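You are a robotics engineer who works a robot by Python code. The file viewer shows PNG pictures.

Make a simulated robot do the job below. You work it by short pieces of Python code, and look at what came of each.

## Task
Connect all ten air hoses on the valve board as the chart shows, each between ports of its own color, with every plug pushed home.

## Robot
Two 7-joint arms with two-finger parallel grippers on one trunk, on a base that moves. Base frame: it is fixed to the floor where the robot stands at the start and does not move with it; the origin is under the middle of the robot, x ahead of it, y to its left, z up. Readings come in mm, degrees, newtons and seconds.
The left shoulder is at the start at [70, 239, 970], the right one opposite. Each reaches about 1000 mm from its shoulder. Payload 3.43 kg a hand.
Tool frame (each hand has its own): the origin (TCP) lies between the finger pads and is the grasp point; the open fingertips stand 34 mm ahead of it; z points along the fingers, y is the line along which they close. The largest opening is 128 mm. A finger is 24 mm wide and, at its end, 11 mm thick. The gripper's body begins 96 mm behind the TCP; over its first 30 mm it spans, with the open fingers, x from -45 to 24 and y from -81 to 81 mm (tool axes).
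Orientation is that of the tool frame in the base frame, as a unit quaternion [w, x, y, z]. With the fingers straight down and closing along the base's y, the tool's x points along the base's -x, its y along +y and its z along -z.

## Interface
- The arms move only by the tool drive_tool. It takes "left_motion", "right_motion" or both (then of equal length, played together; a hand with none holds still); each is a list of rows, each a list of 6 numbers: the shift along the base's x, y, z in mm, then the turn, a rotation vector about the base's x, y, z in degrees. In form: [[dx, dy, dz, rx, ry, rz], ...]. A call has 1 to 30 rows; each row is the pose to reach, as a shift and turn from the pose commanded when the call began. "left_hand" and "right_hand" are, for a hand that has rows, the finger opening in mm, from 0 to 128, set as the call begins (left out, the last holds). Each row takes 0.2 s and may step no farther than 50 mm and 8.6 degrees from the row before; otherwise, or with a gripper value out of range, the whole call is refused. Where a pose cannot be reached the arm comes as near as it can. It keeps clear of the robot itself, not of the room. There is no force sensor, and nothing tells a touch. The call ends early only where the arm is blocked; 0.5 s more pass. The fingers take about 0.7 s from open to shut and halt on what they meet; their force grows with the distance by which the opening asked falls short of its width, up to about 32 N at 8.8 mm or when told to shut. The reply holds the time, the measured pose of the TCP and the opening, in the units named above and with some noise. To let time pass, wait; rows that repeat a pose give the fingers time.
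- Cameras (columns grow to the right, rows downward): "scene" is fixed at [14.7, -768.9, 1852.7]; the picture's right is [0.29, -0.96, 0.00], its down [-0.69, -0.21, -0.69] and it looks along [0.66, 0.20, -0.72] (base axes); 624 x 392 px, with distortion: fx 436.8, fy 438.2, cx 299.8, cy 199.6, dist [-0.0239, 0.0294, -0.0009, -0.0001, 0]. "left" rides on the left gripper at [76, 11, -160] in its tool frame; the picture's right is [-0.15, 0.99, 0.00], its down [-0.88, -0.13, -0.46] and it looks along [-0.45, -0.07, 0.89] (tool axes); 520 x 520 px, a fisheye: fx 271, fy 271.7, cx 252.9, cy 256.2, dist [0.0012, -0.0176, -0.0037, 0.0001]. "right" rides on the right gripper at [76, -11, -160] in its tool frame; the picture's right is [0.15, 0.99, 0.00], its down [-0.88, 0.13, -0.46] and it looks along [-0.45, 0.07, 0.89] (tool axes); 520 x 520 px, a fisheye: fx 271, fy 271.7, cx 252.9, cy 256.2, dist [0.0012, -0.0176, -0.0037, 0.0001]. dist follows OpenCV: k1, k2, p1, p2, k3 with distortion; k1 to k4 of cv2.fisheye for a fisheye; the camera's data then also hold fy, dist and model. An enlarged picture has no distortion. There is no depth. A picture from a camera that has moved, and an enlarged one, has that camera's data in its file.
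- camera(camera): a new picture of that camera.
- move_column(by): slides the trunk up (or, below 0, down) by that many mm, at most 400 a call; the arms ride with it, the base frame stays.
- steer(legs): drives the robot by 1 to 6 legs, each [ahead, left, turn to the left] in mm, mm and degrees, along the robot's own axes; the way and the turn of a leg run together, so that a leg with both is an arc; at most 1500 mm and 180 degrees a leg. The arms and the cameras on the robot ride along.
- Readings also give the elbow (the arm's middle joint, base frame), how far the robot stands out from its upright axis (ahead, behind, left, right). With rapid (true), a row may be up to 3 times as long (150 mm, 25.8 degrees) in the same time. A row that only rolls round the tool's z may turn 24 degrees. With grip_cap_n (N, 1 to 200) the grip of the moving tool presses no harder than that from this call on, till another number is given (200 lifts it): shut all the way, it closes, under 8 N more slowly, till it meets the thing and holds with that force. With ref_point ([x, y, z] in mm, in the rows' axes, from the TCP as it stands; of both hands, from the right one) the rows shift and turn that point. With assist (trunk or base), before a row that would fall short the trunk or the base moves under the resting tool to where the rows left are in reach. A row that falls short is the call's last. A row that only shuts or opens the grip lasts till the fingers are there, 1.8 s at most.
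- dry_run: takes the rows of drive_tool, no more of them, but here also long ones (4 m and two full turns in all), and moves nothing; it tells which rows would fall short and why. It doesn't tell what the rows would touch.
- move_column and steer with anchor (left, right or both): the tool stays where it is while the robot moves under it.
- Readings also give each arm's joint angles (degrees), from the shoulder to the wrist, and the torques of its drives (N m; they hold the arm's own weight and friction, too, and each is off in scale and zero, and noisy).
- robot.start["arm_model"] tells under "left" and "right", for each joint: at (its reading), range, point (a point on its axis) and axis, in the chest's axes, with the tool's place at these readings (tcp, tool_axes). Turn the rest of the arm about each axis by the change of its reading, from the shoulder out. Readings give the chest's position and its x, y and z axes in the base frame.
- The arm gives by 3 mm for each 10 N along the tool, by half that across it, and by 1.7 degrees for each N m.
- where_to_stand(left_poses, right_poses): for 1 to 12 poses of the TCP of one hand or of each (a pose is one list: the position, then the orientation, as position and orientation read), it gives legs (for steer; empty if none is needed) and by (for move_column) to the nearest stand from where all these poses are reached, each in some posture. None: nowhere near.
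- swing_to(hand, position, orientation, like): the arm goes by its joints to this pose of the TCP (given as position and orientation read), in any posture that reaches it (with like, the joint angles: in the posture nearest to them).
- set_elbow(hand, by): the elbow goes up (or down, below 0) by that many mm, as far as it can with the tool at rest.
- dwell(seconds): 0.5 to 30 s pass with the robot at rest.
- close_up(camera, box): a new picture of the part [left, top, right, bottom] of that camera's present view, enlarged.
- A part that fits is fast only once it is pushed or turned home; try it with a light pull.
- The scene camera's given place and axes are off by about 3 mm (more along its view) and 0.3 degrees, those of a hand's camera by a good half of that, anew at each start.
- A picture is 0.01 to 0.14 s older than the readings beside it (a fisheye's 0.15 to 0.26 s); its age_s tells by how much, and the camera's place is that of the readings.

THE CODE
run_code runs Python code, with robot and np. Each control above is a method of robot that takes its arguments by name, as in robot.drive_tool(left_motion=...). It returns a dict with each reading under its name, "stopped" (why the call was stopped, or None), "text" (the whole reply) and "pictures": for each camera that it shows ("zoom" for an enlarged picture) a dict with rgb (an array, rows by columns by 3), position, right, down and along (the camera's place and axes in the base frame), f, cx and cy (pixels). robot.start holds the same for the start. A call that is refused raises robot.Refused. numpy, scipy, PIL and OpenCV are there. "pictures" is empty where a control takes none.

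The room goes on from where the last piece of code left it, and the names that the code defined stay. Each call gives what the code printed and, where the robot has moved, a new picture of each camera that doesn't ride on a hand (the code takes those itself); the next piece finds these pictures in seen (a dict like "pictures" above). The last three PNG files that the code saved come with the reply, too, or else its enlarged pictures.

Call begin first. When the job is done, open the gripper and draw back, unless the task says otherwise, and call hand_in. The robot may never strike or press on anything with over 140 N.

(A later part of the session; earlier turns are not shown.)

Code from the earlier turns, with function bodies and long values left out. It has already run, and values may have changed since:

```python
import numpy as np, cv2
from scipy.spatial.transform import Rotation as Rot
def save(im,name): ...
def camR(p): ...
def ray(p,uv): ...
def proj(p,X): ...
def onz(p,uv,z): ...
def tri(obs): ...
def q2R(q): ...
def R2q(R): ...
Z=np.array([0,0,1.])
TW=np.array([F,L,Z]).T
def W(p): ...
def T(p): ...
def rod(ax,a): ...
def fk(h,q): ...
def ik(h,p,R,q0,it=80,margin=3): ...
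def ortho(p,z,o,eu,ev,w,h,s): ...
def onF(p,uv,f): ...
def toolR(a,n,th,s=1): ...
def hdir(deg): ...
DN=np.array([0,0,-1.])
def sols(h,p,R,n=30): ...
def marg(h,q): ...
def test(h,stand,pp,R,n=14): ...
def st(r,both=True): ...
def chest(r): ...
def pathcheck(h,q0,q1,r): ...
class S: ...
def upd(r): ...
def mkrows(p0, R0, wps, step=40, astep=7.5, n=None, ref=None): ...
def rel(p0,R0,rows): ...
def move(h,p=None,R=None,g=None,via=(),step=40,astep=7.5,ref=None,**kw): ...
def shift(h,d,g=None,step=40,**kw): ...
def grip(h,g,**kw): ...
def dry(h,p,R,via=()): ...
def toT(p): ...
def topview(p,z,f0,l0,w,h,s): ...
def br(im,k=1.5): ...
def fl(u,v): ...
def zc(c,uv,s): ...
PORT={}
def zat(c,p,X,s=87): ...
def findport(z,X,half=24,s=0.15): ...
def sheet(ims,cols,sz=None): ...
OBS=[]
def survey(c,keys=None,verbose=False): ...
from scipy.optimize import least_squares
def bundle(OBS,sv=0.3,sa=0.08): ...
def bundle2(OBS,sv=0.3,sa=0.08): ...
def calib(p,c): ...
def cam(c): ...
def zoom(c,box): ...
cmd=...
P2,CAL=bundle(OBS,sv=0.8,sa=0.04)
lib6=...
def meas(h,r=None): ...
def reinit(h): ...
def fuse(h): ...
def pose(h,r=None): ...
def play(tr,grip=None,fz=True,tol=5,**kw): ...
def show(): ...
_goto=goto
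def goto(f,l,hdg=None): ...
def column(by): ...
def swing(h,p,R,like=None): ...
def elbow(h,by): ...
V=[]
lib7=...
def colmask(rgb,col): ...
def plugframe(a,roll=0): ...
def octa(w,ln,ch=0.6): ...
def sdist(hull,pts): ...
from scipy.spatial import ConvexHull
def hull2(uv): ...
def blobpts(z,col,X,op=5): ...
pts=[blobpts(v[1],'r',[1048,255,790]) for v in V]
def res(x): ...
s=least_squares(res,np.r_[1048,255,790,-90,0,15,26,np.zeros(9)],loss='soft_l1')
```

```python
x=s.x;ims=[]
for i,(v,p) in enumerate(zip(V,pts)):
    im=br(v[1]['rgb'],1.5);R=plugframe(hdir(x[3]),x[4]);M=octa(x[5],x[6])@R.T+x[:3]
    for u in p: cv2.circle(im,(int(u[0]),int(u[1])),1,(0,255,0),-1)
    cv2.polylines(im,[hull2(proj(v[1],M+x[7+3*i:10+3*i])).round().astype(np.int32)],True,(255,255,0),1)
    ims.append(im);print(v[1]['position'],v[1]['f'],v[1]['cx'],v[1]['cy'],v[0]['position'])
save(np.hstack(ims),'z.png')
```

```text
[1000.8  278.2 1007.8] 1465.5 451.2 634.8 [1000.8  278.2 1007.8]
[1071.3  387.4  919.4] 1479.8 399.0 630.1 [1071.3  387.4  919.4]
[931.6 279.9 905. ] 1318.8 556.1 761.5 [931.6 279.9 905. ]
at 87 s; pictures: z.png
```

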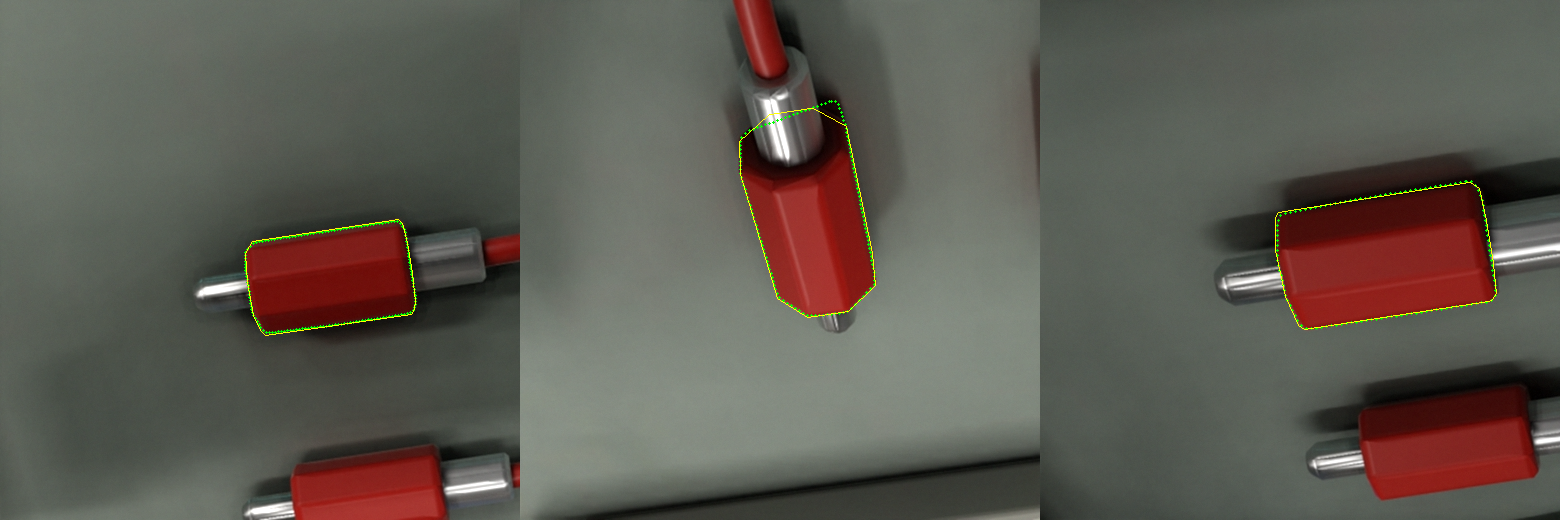

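```python
shift('left',[0,0,70])
MOUNT={}
def incam(h):
    # camera in the tool frame (nominal + calibration)
    sg=1 if h=='left' else -1
    p=dict(robot.start['pictures']['scene']);return None
rel_={'left':[],'right':[]}
def notemount(h,q):
    p,R=meas(h);rel_[h].append(np.r_[(q['position']-p)@R,Rot.from_matrix(R.T@camR(q)).as_rotvec()])
def plane(p,o,eu,ev,w,h,s):
    jj,ii=np.meshgrid(np.arange(w),np.arange(h))
    X=np.array(o)+(jj.reshape(-1,1)*s)*np.array(eu)+(ii.reshape(-1,1)*s)*np.array(ev)
    uv=proj(p,X).astype(np.float32)
    return cv2.remap(p['rgb'],uv[:,0].reshape(h,w),uv[:,1].reshape(h,w),cv2.INTER_CUBIC)
ims=[]
for h in ('left','right'):
    q=cam(h);p,R=meas(h);notemount(h,q)
    raw=toT(robot.camera(camera=h)['pictures'][h]);print(h,(raw['position']-p)@R,np.round(R.T@camR(raw),4).tolist())
    for sg in (1,-1):
        X=p+R@[0,sg*64,15];z=zat(h,q,X,100)
        im=br(plane(z,p+R@[-30,sg*64,-15],R[:,0],R[:,2],400,400,0.15),2.5)
        cv2.rectangle(im,(int(18/.15),0),(int(42/.15),int(49/.15)),(0,255,0),1);ims.append(im)
save(np.hstack(ims),'z.png')
```

```text
left [  74.9   11.7 -158.9] [[-0.1481, -0.8795, -0.4522], [0.989, -0.1311, -0.0689], [0.0013, -0.4575, 0.8892]]
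right [  76.7  -11.1 -160.4] [[0.1462, -0.8815, -0.449], [0.9893, 0.1309, 0.0652], [0.0013, -0.4537, 0.8912]]
at 88 s; pictures: scene, z.png
```

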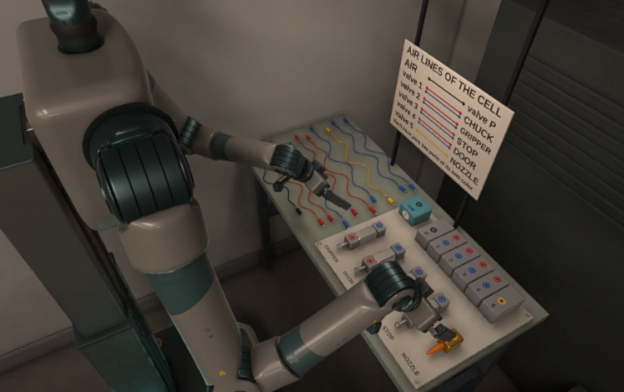

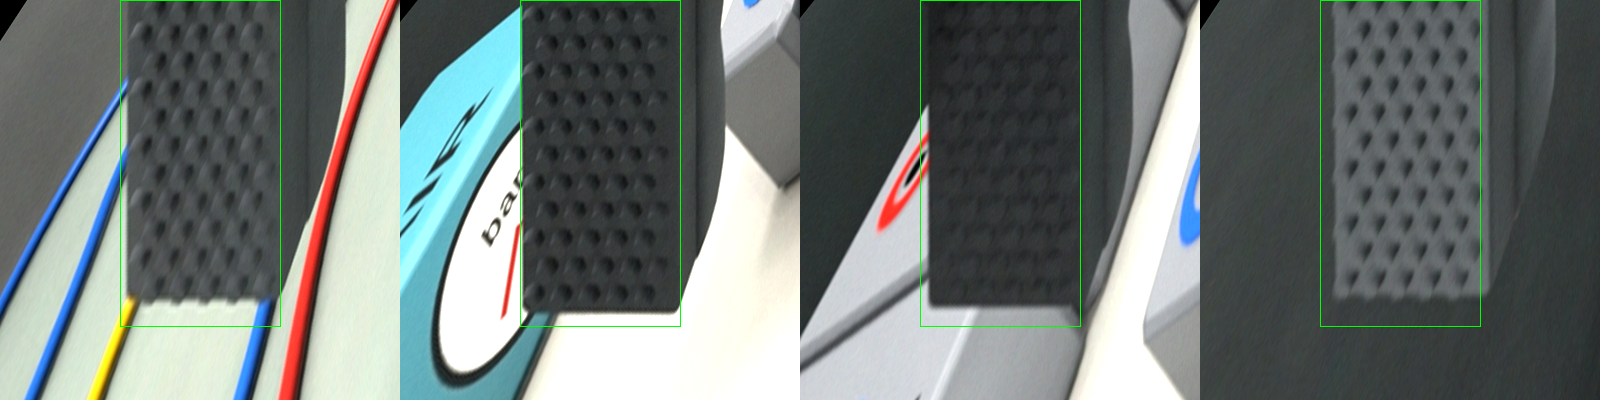

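```python
move('right',[1110,60,930],toolR(DN,hdir(75),60));show()
q=cam('right');notemount('right',q);p,R=pose('left')
ims=[]
for sg,off in ((-1,75),(1,64)):
    z=zat('right',q,p+R@[0,sg*off,15],87)
    im=br(plane(z,p+R@[-30,sg*off,-15],R[:,0],R[:,2],520,520,0.12),2.0)
    cv2.rectangle(im,(int(18/.12),0),(int(42/.12),int(49/.12)),(0,255,0),1);ims.append(im)
save(np.hstack(ims+[br(q['rgb'])]),'z.png')
```

```text
left [1089.6  268.3  904.2] z [0.64, 0.0, -0.77] gap 128.1 q [ 20.  18. -53. 104.  -6. -78.  57.] elb [ 733.  538. 1054.]
right [1108.6   58.4  932.3] z [0.23, 0.83, -0.5] gap 127.9 q [ 16.  16.  -9.  81.  74. -75. -75.] elb [ 718. -158. 1050.]
t 91.6 chest [ 506.1  194.5 1439. ] hd -45.8
at 92 s; pictures: scene, z.png
```

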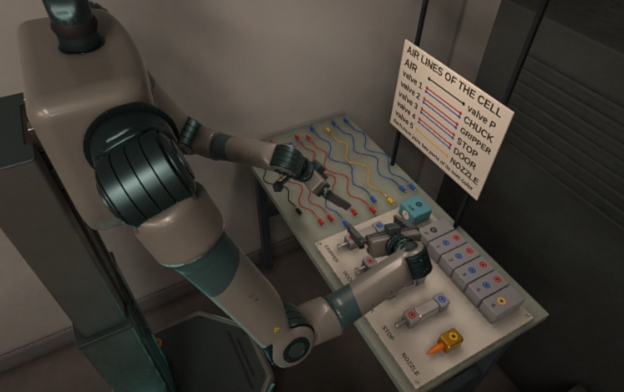

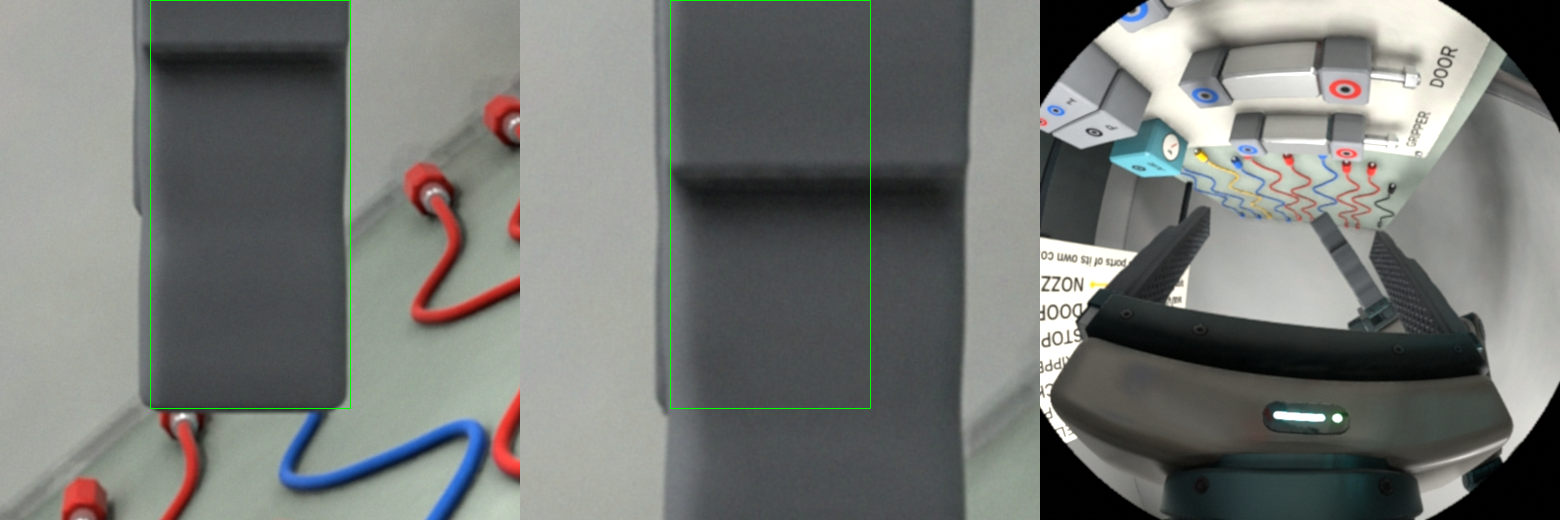

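```python
move('right',[1030,-230,1000],toolR(DN,hdir(0),35))
ZT=779.3; ZP=ZT+6.5
def pickpose(c,yaw,th=30,clear=0.5,back=None):
    a=hdir(yaw);R=toolR(a,DN,th);t=np.radians(th)
    if back is None: back=12-24*np.sin(t)-1.5     # lower corner along the axis, from the body's centre
    corner=np.array([c[0],c[1],ZT+clear])+a*back
    return corner-R@[-12,0,34],R
p,R=pickpose([1050.3,252.8],-90.3)
print(p)
print(dry('left',p+[0,0,60],R))
def chestT(r=None):
    r=r or S.r
    return T(r['chest position']),TW.T@np.array(r['chest axes']).T
def simpath(h,rows,q0=None,ch=None,verbose=True):
    c,C=ch or chestT();q=np.array(S.r[h+'_joint angles'] if q0 is None else q0,float);out=[]
    for p,R in rows:
        q,ok=ik(h,C.T@(p-c),C.T@R,q);e=C@fk(h,q)[2][3]+c;out.append((q,ok,e))
        if verbose: print(ok,q.round(),e.round())
    return out
o=simpath('left',mkrows(*pose('left'),[(p+[0,0,60],R),(p,R)]))
```

```text
[1050.4  277.7  807.2]
every row is in reach
True [ 20.  17. -50. 103.  -1. -79.  58.] [ 738.  534. 1055.]
True [ 19.  16. -46. 102.   4. -80.  60.] [ 738.  530. 1054.]
True [ 19.  16. -43. 101.   9. -82.  62.] [ 738.  526. 1053.]
True [ 19.  15. -40. 100.  14. -83.  63.] [ 739.  521. 1052.]
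True [ 19.  14. -37.  99.  19. -84.  65.] [ 738.  517. 1051.]
True [ 19.  13. -33.  98.  23. -85.  67.] [ 738.  514. 1050.]
True [ 18.  13. -30.  96.  28. -86.  69.] [ 737.  510. 1049.]
True [ 18.  12. -27.  94.  32. -87.  70.] [ 736.  506. 1048.]
True [ 18.  11. -23.  92.  37. -87.  72.] [ 735.  502. 1047.]
True [ 17.  10. -20.  90.  41. -88.  74.] [ 734.  498. 1046.]
True [ 17.  10. -17.  87.  44. -88.  75.] [ 732.  495. 1045.]
True [ 17.   9. -14.  85.  48. -89.  77.] [ 731.  491. 1043.]
True [ 16.   8. -11.  82.  52. -89.  79.] [ 729.  487. 1042.]
True [ 16.   7.  -8.  80.  55. -89.  81.] [ 726.  483. 1041.]
True [ 16.   7.  -5.  77.  58. -90.  82.] [ 724.  479. 1039.]
True [ 15.   6.  -2.  75.  62. -90.  84.] [ 721.  475. 1038.]
True [ 15.   5.   1.  72.  65. -90.  86.] [ 717.  471. 1036.]
True [ 16.   5.   1.  65.  64. -88.  81.] [ 724.  469. 1038.]
True [ 17.   5.   1.  58.  65. -85.  76.] [ 735.  467. 1042.]
at 94 s; pictures: scene
```

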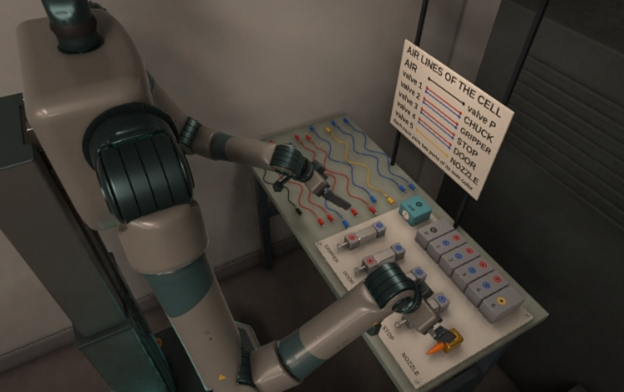

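```python
elbow('left',-30);show()
rows=mkrows(*pose('left'),[(p+[0,15,45],R)])
k=len(rows)//2
play({'left':rows[:k]},{'left':26});show()
play({'left':rows[k:]});show()
q=cam('left');z=zat('left',q,[1050.3,252.8,ZP],87)
sc=cam('scene');zs=zat('scene',sc,[1050.3,272.8,ZP+25],65)
save(np.hstack([br(q['rgb'],1.3),br(z['rgb'],1.3),cv2.resize(br(zs['rgb']),(836,520))]),'z.png')
```

```text
left [1089.6  268.1  904. ] z [0.64, 0.0, -0.77] gap 128.1 q [ 12.  12. -41. 103. -10. -76.  44.] elb [ 692.  494. 1030.]
right [1030.4 -233.1  999.1] z [0.57, 0.0, -0.82] gap 127.9 q [ -1.  20.  15. 120.  26. -87.  -3.] elb [ 592. -201. 1040.]
t 95.5 chest [ 506.3  194.2 1440.3] hd -45.8
left [1070.8  279.3  879. ] z [0.16, -0.35, -0.92] gap 25.8 q [ 14.   3. -13.  94.  23. -92.  58.] elb [ 711.  443. 1031.]
right [1030.3 -233.1  999.3] z [0.57, 0.0, -0.82] gap 127.9 q [ -1.  20.  15. 120.  26. -87.  -3.] elb [ 591. -200. 1039.]
t 98.3 chest [ 506.4  194.1 1440.3] hd -45.8
left [1050.9  293.7  852. ] z [-0.0, -0.86, -0.5] gap 25.8 q [  16.   -3.   17.   69.   50. -100.   77.] elb [ 726.  423. 1037.]
right [1030.3 -232.8  999.4] z [0.57, -0.0, -0.82] gap 127.9 q [ -1.  20.  15. 120.  26. -87.  -3.] elb [ 591. -200. 1039.]
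t 100.5 chest [ 506.6  194.5 1440.3] hd -45.8
at 101 s; pictures: scene, z.png
```

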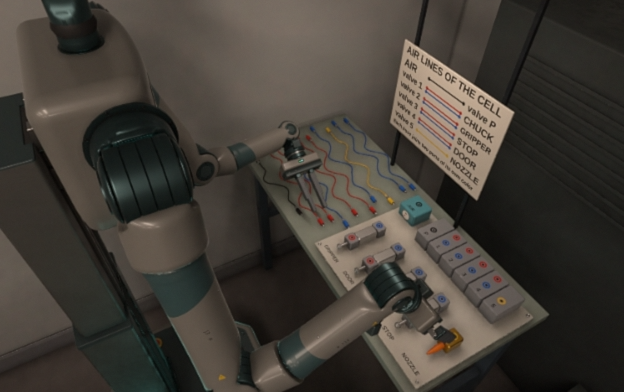

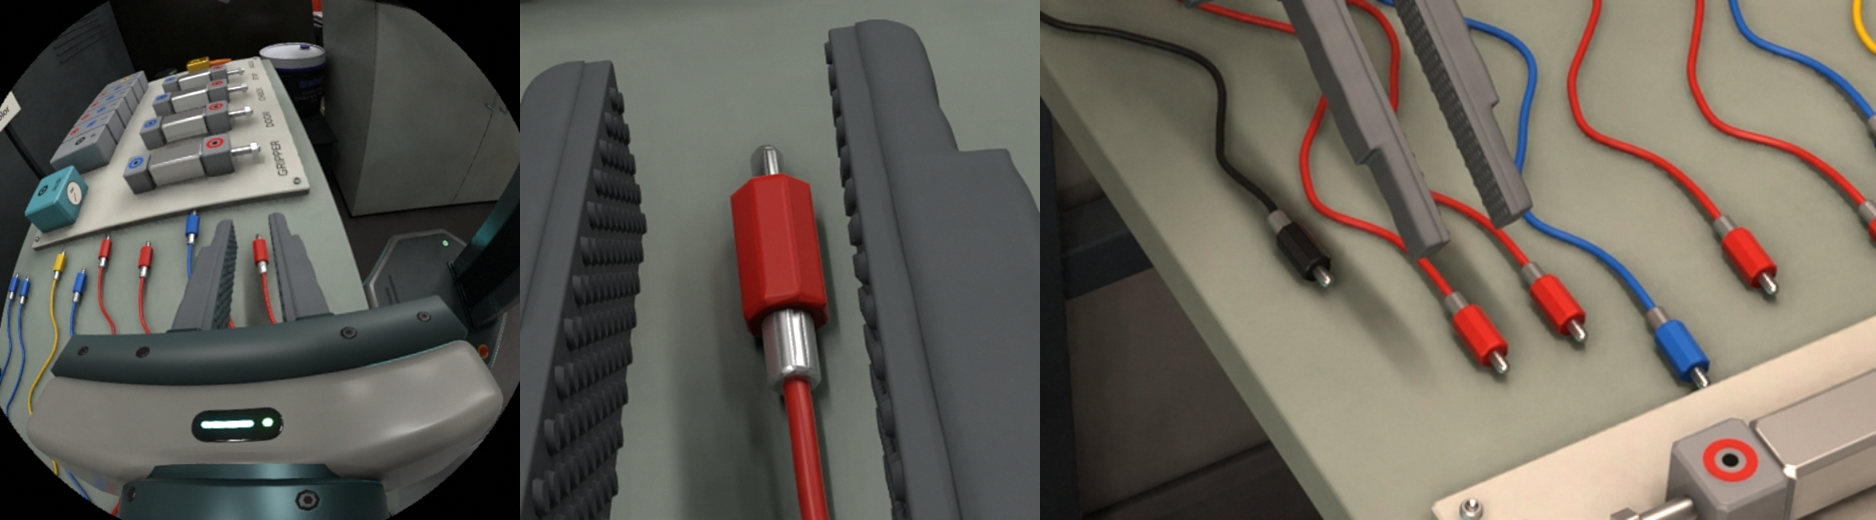

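```python
lib8=r'''
PW,PL=13.0,24.0
def colmask(rgb,col):
    im=cv2.GaussianBlur(rgb,(0,0),0.7).astype(float);r,g,b=im[...,0],im[...,1],im[...,2]
    if col=='r': return (r>2.0*g+8)&(r>2.0*b+8)
    if col=='b': return (b>1.8*r+8)&(b>1.25*g+4)
    if col=='y': return (r>2.2*b+10)&(g>1.7*b+6)&(g>0.55*r)
    if col=='k': return im.max(2)<40
def fitlying(views,col,c0,yaw0,zfix=True,draw=True):
    c0=np.array([c0[0],c0[1],ZP],float)
    pts=[]
    for z in views:
        pxmm=z['f']/np.linalg.norm(c0-z['position'])
        pts.append(blobpts(z,col,c0,op=max(3,int(1.0*pxmm)|1)))
    def res(x):
        M=octa(PW,PL)@plugframe(hdir(x[3])).T+x[:3]
        out=[(sdist(hull2(proj(z,M)),p)+0.3)/(z['f']/np.linalg.norm(c0-z['position']))/0.2 for z,p in zip(views,pts)]
        return np.concatenate(out+[[(x[2]-ZP)*(100 if zfix else 0.01)]])
    s=least_squares(res,np.r_[c0,yaw0],loss='cauchy');x=s.x
    ims=[]
    for z,p in zip(views,pts):
        im=br(z['rgb'],1.4);M=octa(PW,PL)@plugframe(hdir(x[3])).T+x[:3]
        for u in p: cv2.circle(im,(int(u[0]),int(u[1])),1,(0,255,0),-1)
        cv2.polylines(im,[hull2(proj(z,M)).round().astype(np.int32)],True,(255,255,0),1);ims.append(im)
    return x,float(np.median(np.abs(s.fun))*0.2),ims
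def hcat(ims,h=520):
    return np.hstack([i if i.shape[0]==h else cv2.resize(i,(int(i.shape[1]*h/i.shape[0]),h),interpolation=cv2.INTER_CUBIC if i.shape[0]<h else cv2.INTER_AREA) for i in ims])
'''
open('lib8.py','w').write(lib8); exec(lib8)
for vs,zf in (([z],True),([zs],True),([z],False),([z,zs],False),([V[0][1],V[2][1],zs],False),([V[0][1],V[2][1],zs,z],False)):
    x,e,ims=fitlying(vs,'r',[1050.3,252.8],-90,zf);print(x,round(e,2))
save(hcat(ims[2:]),'z.png')
```

```text
[1050.   252.2  785.8  -89.3] 0.06
[1050.6  254.2  785.8  -91.5] 0.31
[1050.2  250.2  783.1  -89.6] 0.08
[1050.   253.1  787.   -89.4] 0.15
[1050.7  253.   784.6  -90.3] 0.21
[1050.1  253.1  785.2  -90. ] 0.32
at 101 s; pictures: z.png
```

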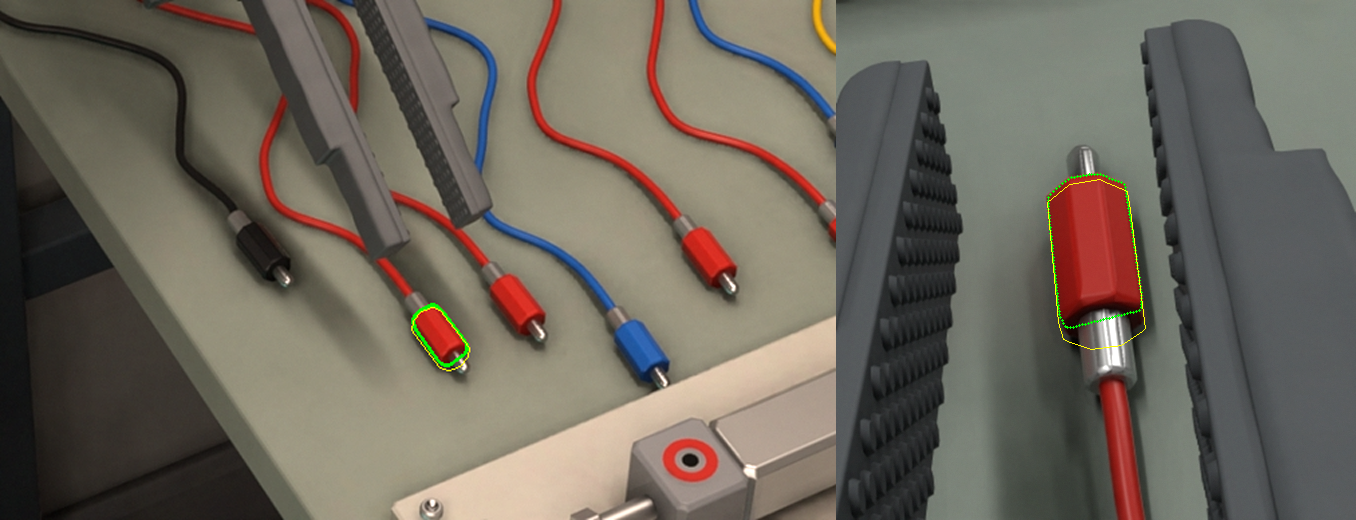

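```python
ZT=779.0;ZP=785.5
p,R=pickpose([1050.1,253.0],-90,clear=0.7)
move('left',p+[0,0,10],R);move('left',p,R,step=5);show()
def look(h,X,s=87,ss=65,other=None,k=1.3):
    q=cam(h);z=zat(h,q,X,s);sc=cam('scene');zs=zat('scene',sc,X,ss)
    ims=[br(q['rgb'],k),br(z['rgb'],k),br(zs['rgb'],1.5)]
    save(hcat(ims),'z.png');return q,z,zs
q,z,zs=look('left',[1050.1,253,ZP],ss=45)
print(fitlying([z],'r',[1050.1,253],-90)[:2])
```

```text
left [1050.7  278.1  807.7] z [0.0, -0.86, -0.5] gap 25.8 q [ 18.  -3.  17.  59.  50. -93.  71.] elb [ 736.  415. 1041.]
right [1030.  -233.1  999.5] z [0.57, 0.0, -0.82] gap 127.9 q [ -1.  20.  15. 120.  26. -87.  -3.] elb [ 591. -200. 1039.]
t 102.3 chest [ 506.2  194.1 1440.4] hd -45.8
(array([1049.6,  254.6,  785.5,  -89.4]), 0.16915718124876747)
at 102 s; pictures: scene, z.png
```

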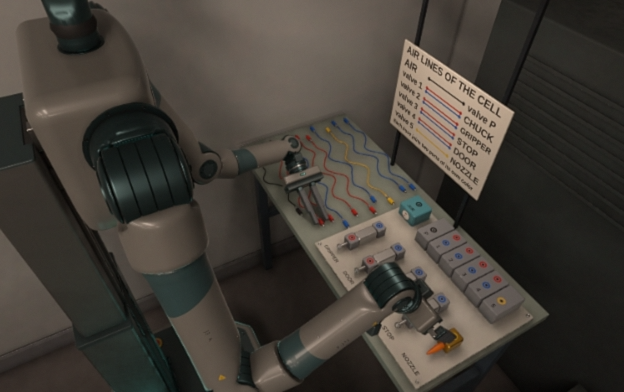

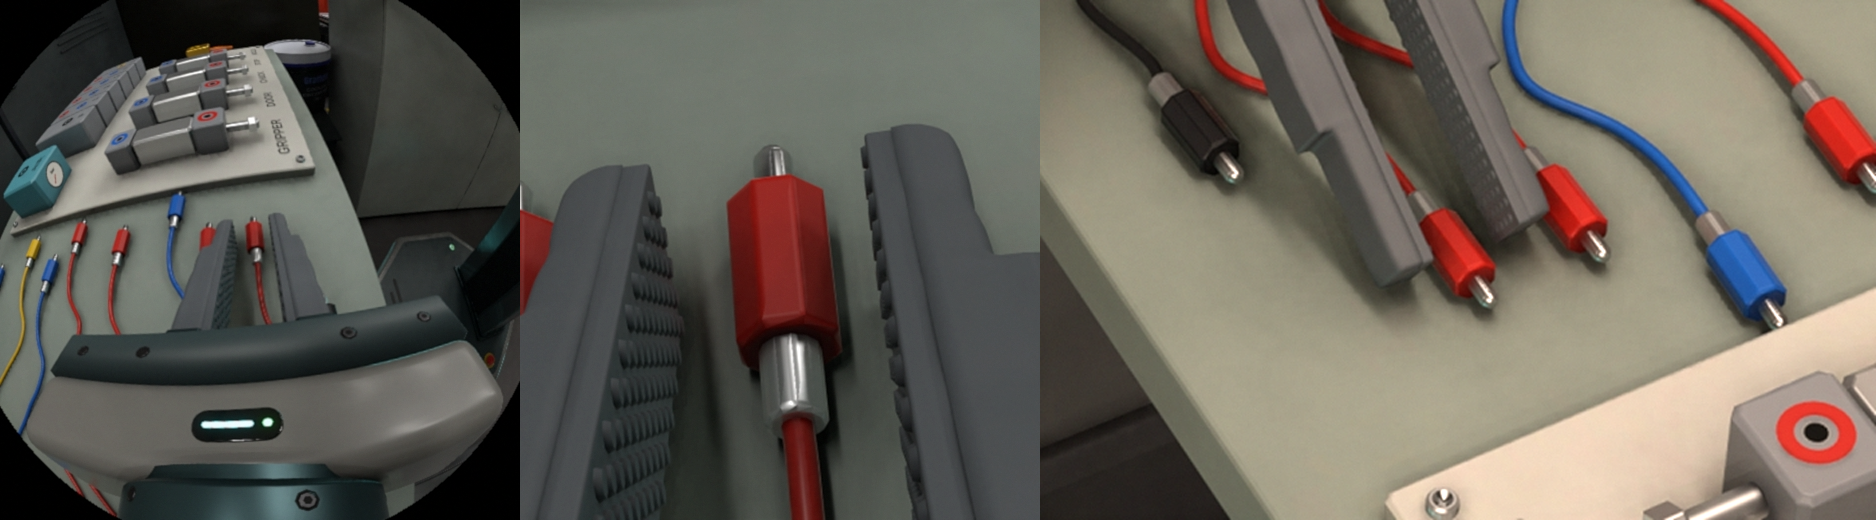

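```python
box=[210,190,300,280]
def pinpix():
    z=robot.close_up(camera='left',box=box)['pictures']['zoom']
    m=colmask(z['rgb'],'r')[:,150:]; m=cv2.morphologyEx(m.astype(np.uint8),cv2.MORPH_OPEN,np.ones((5,5),np.uint8))
    n,lab,stt,cen=cv2.connectedComponentsWithStats(m[:380]);i=1+stt[1:,4].argmax();return cen[i].round(2),stt[i]
print(pinpix())
for i in range(4):
    shift('left',[0,0,-0.7],fz=False);print(pose('left')[0],pinpix(),S.r['left_joint torques'])
```

```text
(array([106.7, 268.1]), array([   57,   187,   105,   172, 13850], dtype=int32))
[1050.2  278.   806.5] (array([106.2, 268. ]), array([   56,   187,   105,   169, 13851], dtype=int32)) [13.06, 2.24, 0.46, 6.66, -0.33, -0.08, -0.14]
[1050.2  278.   805.8] (array([106.4, 267.8]), array([   57,   187,   104,   171, 13813], dtype=int32)) [13.14, 2.37, 0.26, 6.88, -0.42, -0.03, -0.14]
[1050.2  278.   805.1] (array([106.5, 268.1]), array([   57,   187,   105,   174, 13871], dtype=int32)) [12.96, 2.16, -0.04, 6.93, -0.37, -0.01, -0.13]
[1050.2  278.   804.4] (array([106.5, 268. ]), array([   57,   187,   105,   175, 13861], dtype=int32)) [13.3, 1.97, -0.07, 6.6, -0.64, 0.66, -0.17]
at 104 s; pictures: scene, 280_zoom.png, 282_zoom.png, 284_zoom.png
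```

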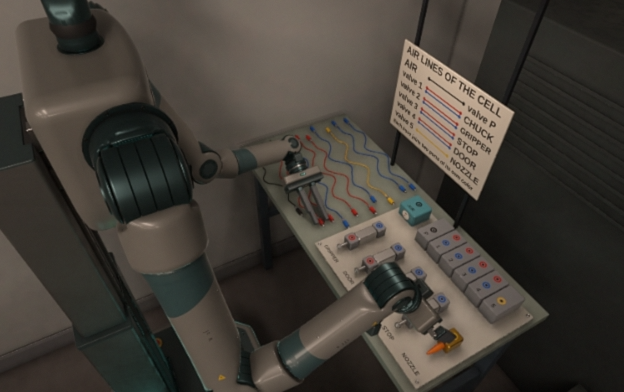

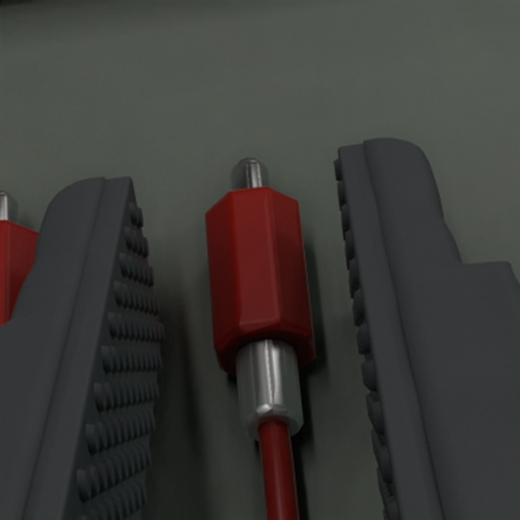

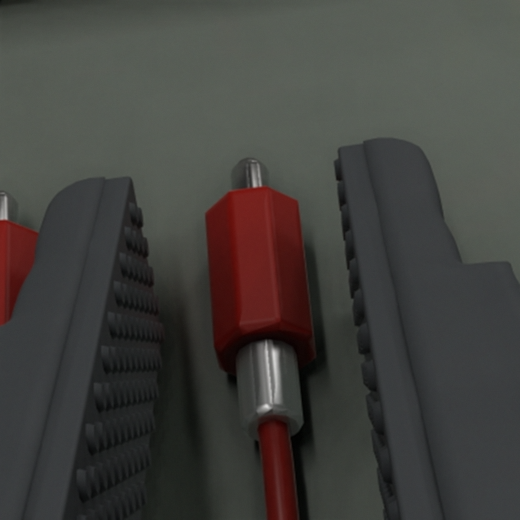

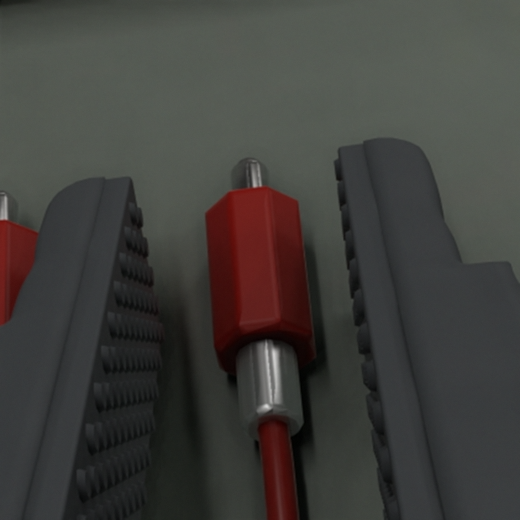

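```python
for i in range(7):
    shift('left',[0,0,1.0],fz=False);print(pose('left')[0],meas('left')[0],pinpix(),S.r['left_joint torques'])
for i in range(4):
    shift('left',[0,0,-1.0],fz=False);print(pose('left')[0],meas('left')[0],pinpix(),S.r['left_joint torques'])
save(np.zeros((8,8,3),np.uint8),'z.png')
```

```text
[1050.2  278.   805.4] [1050.8  278.2  807.6] (array([106.9, 267.9]), array([   57,   187,   105,   176, 13853], dtype=int32)) [13.29, 2.39, 0.29, 6.64, -0.64, 0.74, -0.17]
[1050.2  278.   806.4] [1050.8  278.2  807.6] (array([107. , 267.6]), array([   57,   187,   105,   174, 13823], dtype=int32)) [14.08, 2.83, 0.37, 7.21, -0.63, 0.61, -0.06]
[1050.2  278.   807.4] [1051.   278.5  807.1] (array([113.1, 262.8]), array([   63,   182,   105,   168, 13775], dtype=int32)) [14.74, 0.46, 0.25, 8.71, 0.61, -0.35, -0.03]
[1050.2  278.   808.4] [1051.8  279.2  807.8] (array([105.1, 262.1]), array([   55,   181,   105,   171, 13805], dtype=int32)) [15.02, 0.18, -0.12, 8.78, 0.63, -0.35, -0.02]
[1050.2  278.   809.4] [1050.1  278.6  810.1] (array([105.4, 267.5]), array([   56,   187,   104,   171, 13724], dtype=int32)) [14.8, 0.76, 0.2, 8.72, 0.67, -0.34, -0.04]
[1050.2  278.   810.4] [1048.9  279.1  810. ] (array([101. , 276.1]), array([   52,   196,   103,   174, 13566], dtype=int32)) [14.89, 0.72, 0.07, 8.22, 0.64, -0.15, -0.1]
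[1050.2  278.   811.4] [1048.8  278.9  809.9] (array([100.6, 281.5]), array([   52,   201,   103,   177, 13677], dtype=int32)) [14.79, 0.54, 0.19, 8.28, 0.7, -0.22, -0.08]
[1050.2  278.   810.4] [1048.6  278.9  809.9] (array([ 99.7, 281.8]), array([   51,   201,   103,   175, 13705], dtype=int32)) [15.23, 0.83, 0.3, 8.28, 0.7, -0.24, -0.05]
[1050.2  278.   809.4] [1049.3  279.4  808.9] (array([ 99.5, 281.9]), array([   50,   201,   104,   177, 13735], dtype=int32)) [15.68, 1.25, 0.39, 8.15, 0.82, -0.17, -0.12]
[1050.2  278.   808.4] [1048.9  278.6  808.9] (array([101.5, 272.7]), array([   52,   192,   104,   174, 13679], dtype=int32)) [16.0, 1.01, 0.31, 7.97, 0.7, -0.16, -0.13]
[1050.2  278.   807.4] [1050.5  278.9  808.2] (array([ 99.9, 269.4]), array([   50,   188,   105,   176, 13840], dtype=int32)) [15.01, 1.77, 0.59, 7.9, 0.32, 0.2, -0.14]
at 109 s; pictures: scene, z.png
```

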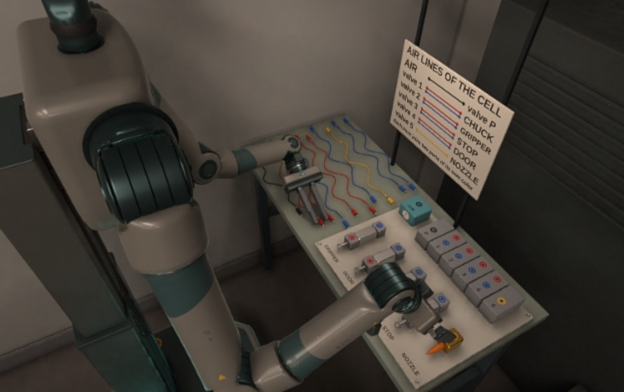

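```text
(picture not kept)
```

```python
shift('left',[0,0,-0.4],fz=False)
print(grip('left',0))
z0=zoom('left',box)
shift('left',[0,0,15],step=8);z1=zoom('left',box)
shift('left',[0,20,130]);z2=zoom('left',box);show()
sc=cam('scene');zs=zat('scene',sc,[1050,400,860],150)
save(np.vstack([hcat([br(z0['rgb']),br(z1['rgb']),br(z2['rgb'])])]),'z.png');save(br(zs['rgb']),'s.png')
```

```text
11.8
left [1051.2  299.   953.4] z [0.0, -0.86, -0.5] gap 11.8 q [  15.    2.    9.   87.   62. -103.   97.] elb [ 713.  455. 1033.]
right [1030.3 -232.8  999.4] z [0.57, 0.0, -0.82] gap 127.9 q [ -1.  20.  15. 120.  26. -87.  -3.] elb [ 592. -202. 1037.]
t 111.7 chest [ 505.6  194.7 1438.6] hd -45.8
at 112 s; pictures: scene, z.png, s.png
```

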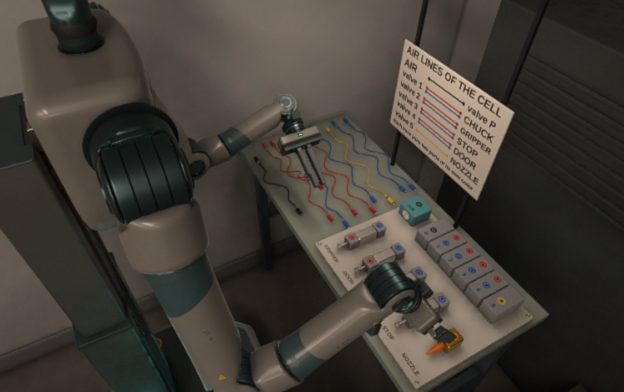

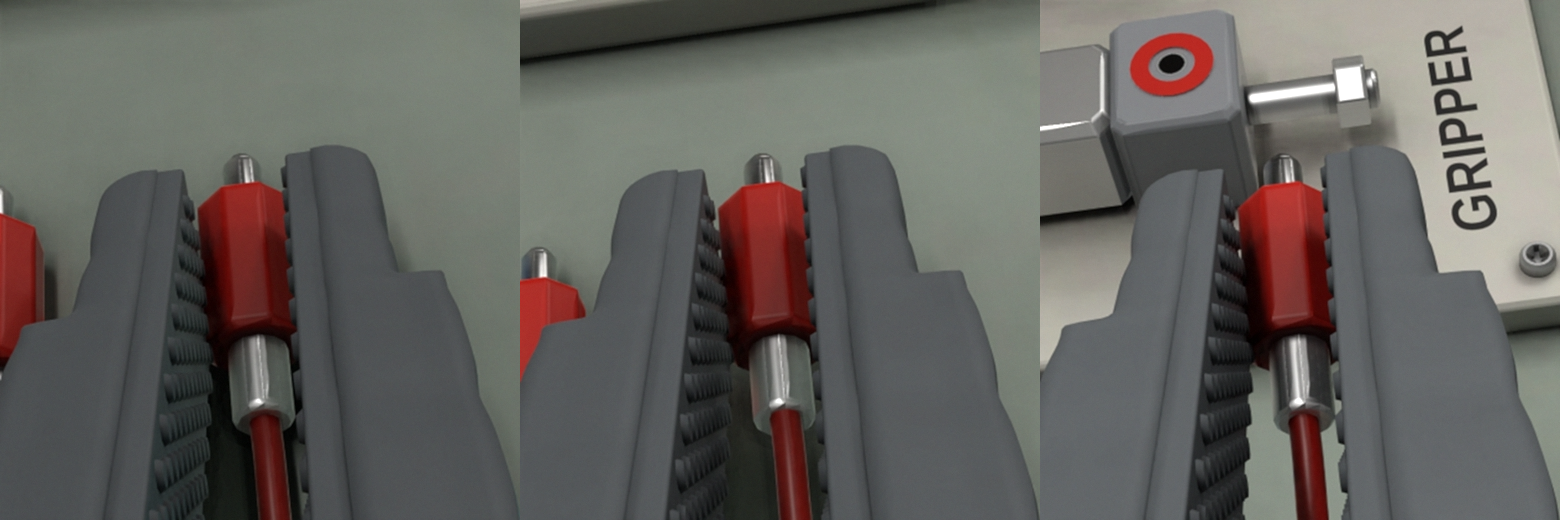

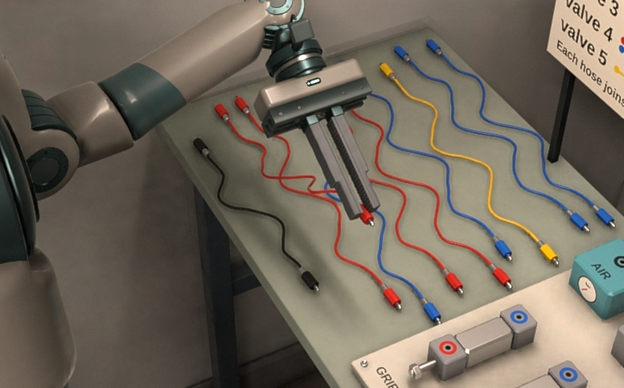

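```python
move('right',[930,20,960],toolR(DN,hdir(50),70))
q0=cam('right')
PC=np.array([0,0,0.])
p,R=pickpose([1050.1,253.0],-90,clear=0.5);PC=R.T@(np.array([1050.1,253.0,ZP])-p);print('plug centre in tool',PC)
R1=toolR(DN,hdir(10),30)
o=simpath('left',mkrows(*pose('left'),[(np.array([1060,290,900.])-R1@PC,R1)],ref=PC),verbose=False);print([k[1] for k in o],o[-1])
move('left',np.array([1060,290,900.])-R1@PC,R1,ref=PC);show()
q1=cam('right');z1=zoom('left',box)
sc=cam('scene');zs=zat('scene',sc,[1050,400,860],150)
save(hcat([br(q0['rgb'][::-1,::-1]),br(q1['rgb'][::-1,::-1]),br(z1['rgb'])]),'z.png');save(br(zs['rgb']),'s.png')
```

```text
plug centre in tool [-6.1  0.  32.3]
[True, True, True, True, True, True, True, True, True, True, True, True, True, True, True, True] (array([ 20.4,  18.1, -52.4, 110.6,   0.4, -95.1,  63.6]), True, array([ 740.8,  541.2, 1056.3]))
left [1039.   286.7  926.4] z [0.49, 0.08, -0.87] gap 11.8 q [ 21.  19. -53. 111.   1. -95.  64.] elb [ 741.  546. 1060.]
right [931.3  19.9 957.7] z [0.61, 0.72, -0.34] gap 127.9 q [-21.  20.  -1. 116.  76. -46. -64.] elb [ 451. -188. 1052.]
t 118.0 chest [ 504.7  194.5 1438.2] hd -45.8
at 118 s; pictures: scene, z.png, s.png
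```

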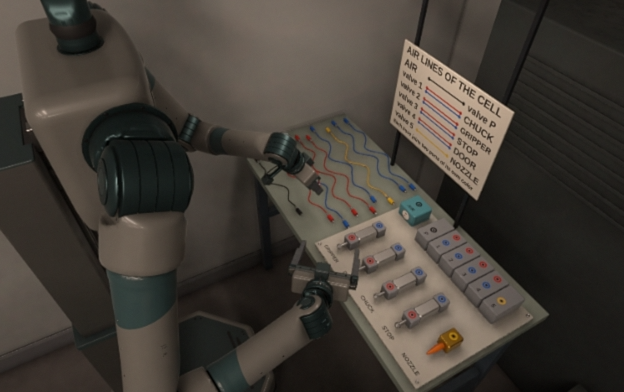

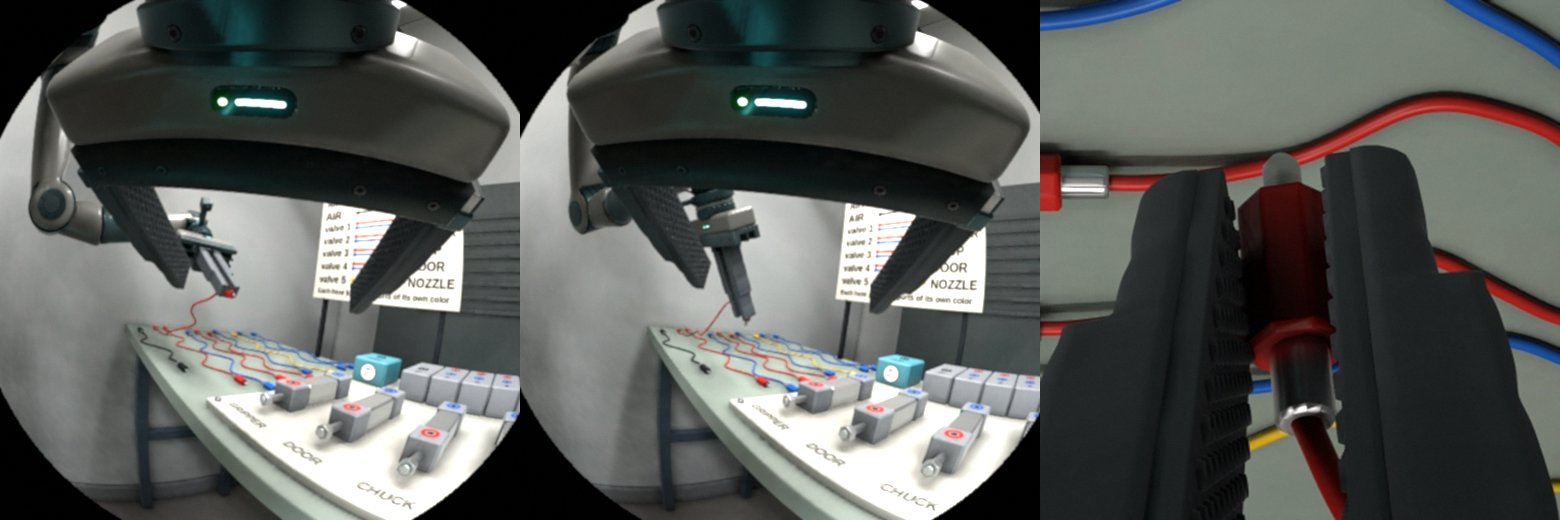

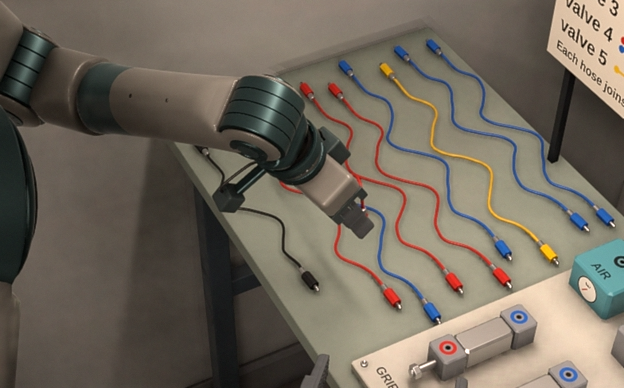

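```python
move('right',[1060,60,880+20],toolR(DN,hdir(80),50));show()
q1=cam('right');z1=zat('right',q1,[1060,380,870],170);z2=zat('right',q1,[1060,290,905],87)
save(hcat([br(q1['rgb'][::-1,::-1],1.2),br(z1['rgb'][::-1,::-1],1.2),br(z2['rgb'][::-1,::-1],1.2)]),'z.png')
```

```text
left [1039.   286.7  926. ] z [0.49, 0.08, -0.87] gap 11.8 q [ 21.  19. -53. 111.   1. -95.  64.] elb [ 744.  548. 1060.]
right [1056.9   60.   901.6] z [0.13, 0.76, -0.64] gap 127.9 q [ 15.  24. -22.  88.  73. -71. -69.] elb [ 698. -208. 1064.]
t 119.8 chest [ 505.6  194.3 1438.8] hd -45.8
at 120 s; pictures: scene, z.png
```

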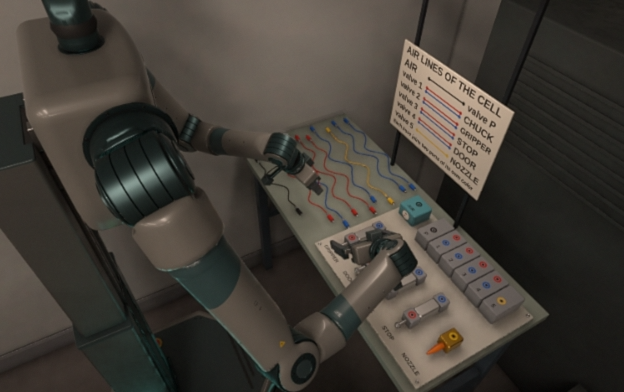

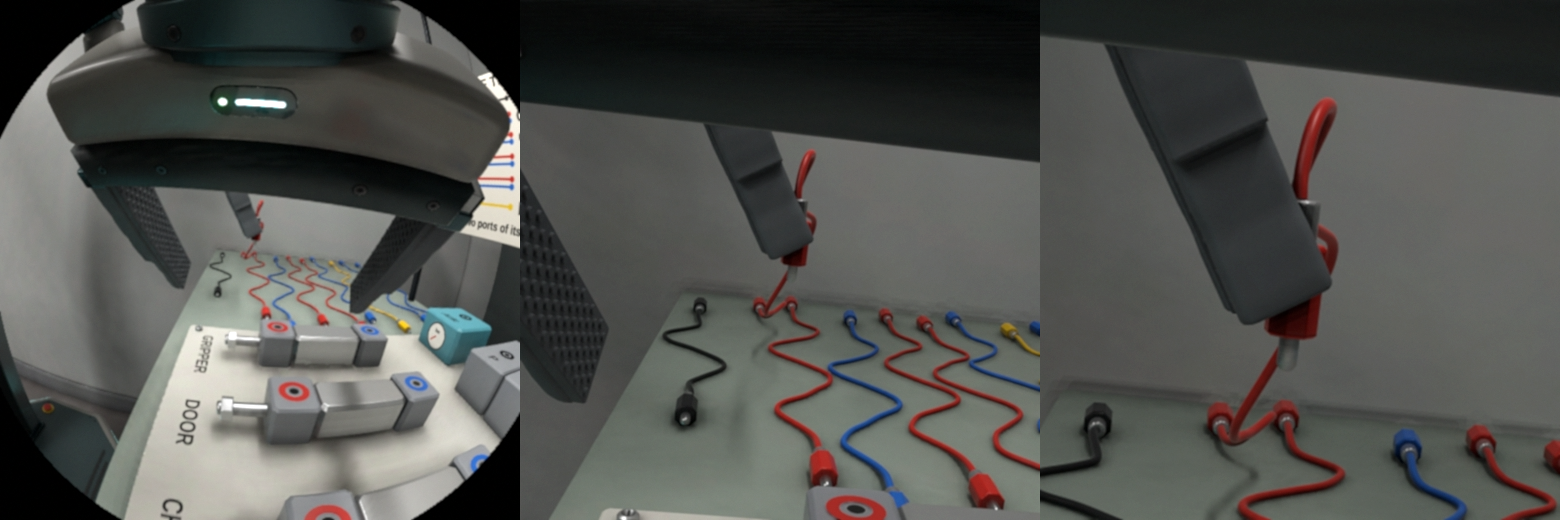

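```python
lib9=r'''
S.pc={};S.pa={}   # plug centre and axis in the tool frame
def setgrasp(h,th=30,pc=None):
    t=np.radians(th);S.pa[h]=np.array([np.sin(t),0,np.cos(t)]);S.pc[h]=np.array(pc,float)
def insR(h,yaw):
    th=np.degrees(np.arctan2(S.pa[h][0],S.pa[h][2]));return toolR(DN,hdir(yaw),th)
def plugpose(h,c,yaw):
    R=insR(h,yaw);return np.array(c,float)-R@S.pc[h],R
def hover(h,key,yaw,up,**kw):
    p,R=plugpose(h,PORT[key]+[0,0,22+up],yaw);return move(h,p,R,ref=S.pc[h],**kw)
def plugnow(h):
    p,R=pose(h);return p+R@S.pc[h],R@S.pa[h],R[:,1]
def frame(a,y):
    a=a/np.linalg.norm(a);y=y-a*(a@y);y/=np.linalg.norm(y);return np.array([np.cross(y,a),y,a]).T
tt=np.linspace(0,2*np.pi,24,endpoint=False)
def ringpts(r,z): return np.c_[r*np.cos(tt),r*np.sin(tt),np.full(24,z)]
PIN=np.vstack([ringpts(2.9,12),ringpts(2.9,19.3),ringpts(2.4,20.9),ringpts(1.3,22)])
SLV=np.vstack([ringpts(4.3,-12),ringpts(4.3,-24)])
def drawplug(im,z,c,a,y,col=(255,255,0)):
    Fm=frame(a,y)
    for M in (octa(PW,PL),PIN,SLV):
        cv2.polylines(im,[(hull2(proj(z,M@Fm.T+c))*8).round().astype(np.int32)],True,col,1,cv2.LINE_AA,3)
def drawport(im,z,X,col=(0,255,0)):
    for r in (3.2,10.5): cv2.polylines(im,[(proj(z,ringpts(r,0)+X)*8).round().astype(np.int32)],True,col,1,cv2.LINE_AA,3)
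def upright(z,X,half=34,n=520):
    # virtual camera looking straight at X with z up
    o=z['position'];al=(X-o);d=np.linalg.norm(al);al=al/d;rt=np.cross(al,Z);rt/=np.linalg.norm(rt);dn=np.cross(al,rt)
    v=dict(position=o,right=rt,down=dn,along=al,f=n/2/half*d,cx=n/2-.5,cy=n/2-.5)
    jj,ii=np.meshgrid(np.arange(n),np.arange(n));D=np.outer((jj.ravel()-v['cx'])/v['f'],rt)+np.outer((ii.ravel()-v['cy'])/v['f'],dn)+al
    uv=proj(z,o+D*d).astype(np.float32);v['rgb']=cv2.remap(z['rgb'],uv[:,0].reshape(n,n),uv[:,1].reshape(n,n),cv2.INTER_CUBIC);return v
def view(c,X,half=34):
    if c=='scene': q=SCN;s=64
    else: q=cam(c);s=max(87,2.3*half*271/np.linalg.norm(X-q['position']))
    return upright(zat(c,q,X,s),X,half)
def auto(im,t=150):
    k=t/max(20,np.percentile(im,92));return br(im,min(max(k,1),3))
def ringfix(z,key,col,sr=4):
    # shift the camera so that the coloured ring falls on the known port
    X=PORT[key];s=0.1;half=18;n=int(2*half/s);im=topview(z,X[2],X[0]+half,X[1]+half,n,n,s)
    if col=='k':
        v=cv2.GaussianBlur(im.max(2).astype(np.float32),(0,0),1.5);m=(v<0.6*np.percentile(v,70)).astype(np.float32)
    else: m=colmask(im,col).astype(np.float32)
    yy,xx=np.mgrid[-130:131,-130:131]*s;rr=np.hypot(xx,yy)
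    k=((rr>9.7)&(rr<10.6))*1.-((rr>10.6)&(rr<11.43))*1.+((rr>6.0)&(rr<6.9))*1.-((rr>4.95)&(rr<6.0))*1.
    sc=cv2.filter2D(m,-1,k.astype(np.float32),borderType=cv2.BORDER_CONSTANT)/(k>0).sum();c=n//2;w=int(sr/s)
    sub=sc[c-w:c+w+1,c-w:c+w+1];i,j=np.unravel_index(sub.argmax(),sub.shape)
    off=np.array([-(i-w)*s,-(j-w)*s,0]);d=(X+off-z['position']);d/=np.linalg.norm(d);off=off-d*(d@off)
    z2=dict(z);z2['position']=z['position']-off
    return z2,float(sub.max()),off
def bodypts(z,col,c,a,y,skipz=None):
    pxmm=z['f']/np.linalg.norm(c-z['position'])
    m=cv2.morphologyEx(colmask(z['rgb'],col).astype(np.uint8),cv2.MORPH_OPEN,np.ones((3,3),np.uint8))
    cs,_=cv2.findContours(m,cv2.RETR_LIST,cv2.CHAIN_APPROX_NONE)
    if not cs: return np.zeros((0,2))
    P=np.vstack([k[:,0] for k in cs]).astype(float)
    H=hull2(proj(z,octa(PW,PL)@frame(a,y).T+c));d=sdist(H,P)/pxmm
    P=P[np.abs(d)<2.5]
    # keep points whose coloured side faces the model's centre
    g=cv2.GaussianBlur(m.astype(np.float32),(0,0),2.5);gy,gx=np.gradient(g);ii=P.astype(int);G=np.c_[gx[ii[:,1],ii[:,0]],gy[ii[:,1],ii[:,0]]];G/=np.linalg.norm(G,axis=1,keepdims=True)+1e-9
    e=0.5;N=np.c_[sdist(H,P+[e,0])-sdist(H,P-[e,0]),sdist(H,P+[0,e])-sdist(H,P-[0,e])];N/=np.linalg.norm(N,axis=1,keepdims=True)+1e-9
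    return P[(G*N).sum(1)<-0.85][::2]
def fitplug(views,col,c,a,y,sp=3,sa=3):
    c=np.array(c,float);Fm=frame(a,y);x=np.zeros(5)
    def unpack(x):
        Rr=Rot.from_rotvec(np.radians(Fm[:,0]*x[3]+Fm[:,1]*x[4])).as_matrix();return c+x[:3],Rr@Fm[:,2],Rr@Fm[:,1]
    for it,scale in enumerate((0.8,0.3,0.2)):
        pts=[bodypts(z,col,*unpack(x)) for z in views]
        def res(x):
            cc,aa,yy=unpack(x);M=octa(PW,PL)@frame(aa,yy).T+cc;out=[]
            for z,p in zip(views,pts):
                if len(p):
                    e=(sdist(hull2(proj(z,M)),p)+0.5)/(z['f']/np.linalg.norm(cc-z['position']))/scale
                    out.append(np.sign(e)*np.sqrt(np.log1p(e*e))*0.4)
            return np.concatenate(out+[x[:3]/sp,[x[3]/1.0,x[4]/sa]])
        x=least_squares(res,x+1e-3).x
    return unpack(x),pts
def sight(h,key,col,cams,fit=True,half=34,name='z.png',fix=True):
    c,a,y=plugnow(h);X=PORT[key];vs=[];info=[]
    for cn in cams:
        z=view(cn,(c+X)/2+[0,0,3],half)
        if fix:
            z2,sc,off=ringfix(z,key,col);info.append(f'{cn} ring {sc:.2f} {off.round(1)}')
            if sc>0.2: z=z2
        vs.append(z)
    pts=[[]]*len(vs)
    if fit: (c2,a2,y2),pts=fitplug(vs,col,c,a,y)
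    else: c2,a2,y2=c,a,y
    ims=[]
    for z,p in zip(vs,pts):
        im=auto(z['rgb']);drawplug(im,z,c2,a2,y2);drawport(im,z,X)
        for u in p: cv2.circle(im,(int(u[0]),int(u[1])),1,(0,255,255),-1)
        ims.append(im)
    save(hcat(ims),name);tip=c2+22*a2-X
    print(info,'tip-port',tip,'axis deg',np.degrees(a2[:2]),'vs cmd',c2-c);S.vs=vs
    return tip,a2,c2
'''
open('lib9.py','w').write(lib9); exec(lib9)
SCN=cam('scene')
setgrasp('left',30,PC)
move('right',[1030,-130,930],toolR(DN,hdir(75),50))
hover('left','Gr',10,40);hover('left','Gr',10,6,step=15);show()
tip,a2,c2=sight('left','Gr','r',['left','right','scene'])
```

```text
left [1061.4  121.1  881.4] z [0.49, 0.09, -0.87] gap 11.8 q [ 25.  -1. -59.  86.  -7. -90.  69.] elb [ 772.  392. 1061.]
right [1025.9 -129.4  929.2] z [0.2, 0.74, -0.64] gap 127.9 q [  7.  38.  -8.  88.  87. -75. -77.] elb [ 638. -310. 1108.]
t 124.2 chest [ 506.3  192.3 1439.5] hd -45.8
['left ring 0.62 [-1.2  0.1 -1.3]', 'right ring 0.47 [-1.2 -0.  -0.8]', 'scene ring 0.46 [0.1 0.  0.1]'] tip-port [-0.9 -0.5  8.1] axis deg [3.9 1.8] vs cmd [-2.3 -1.1  2.1]
at 124 s; pictures: scene, z.png
```

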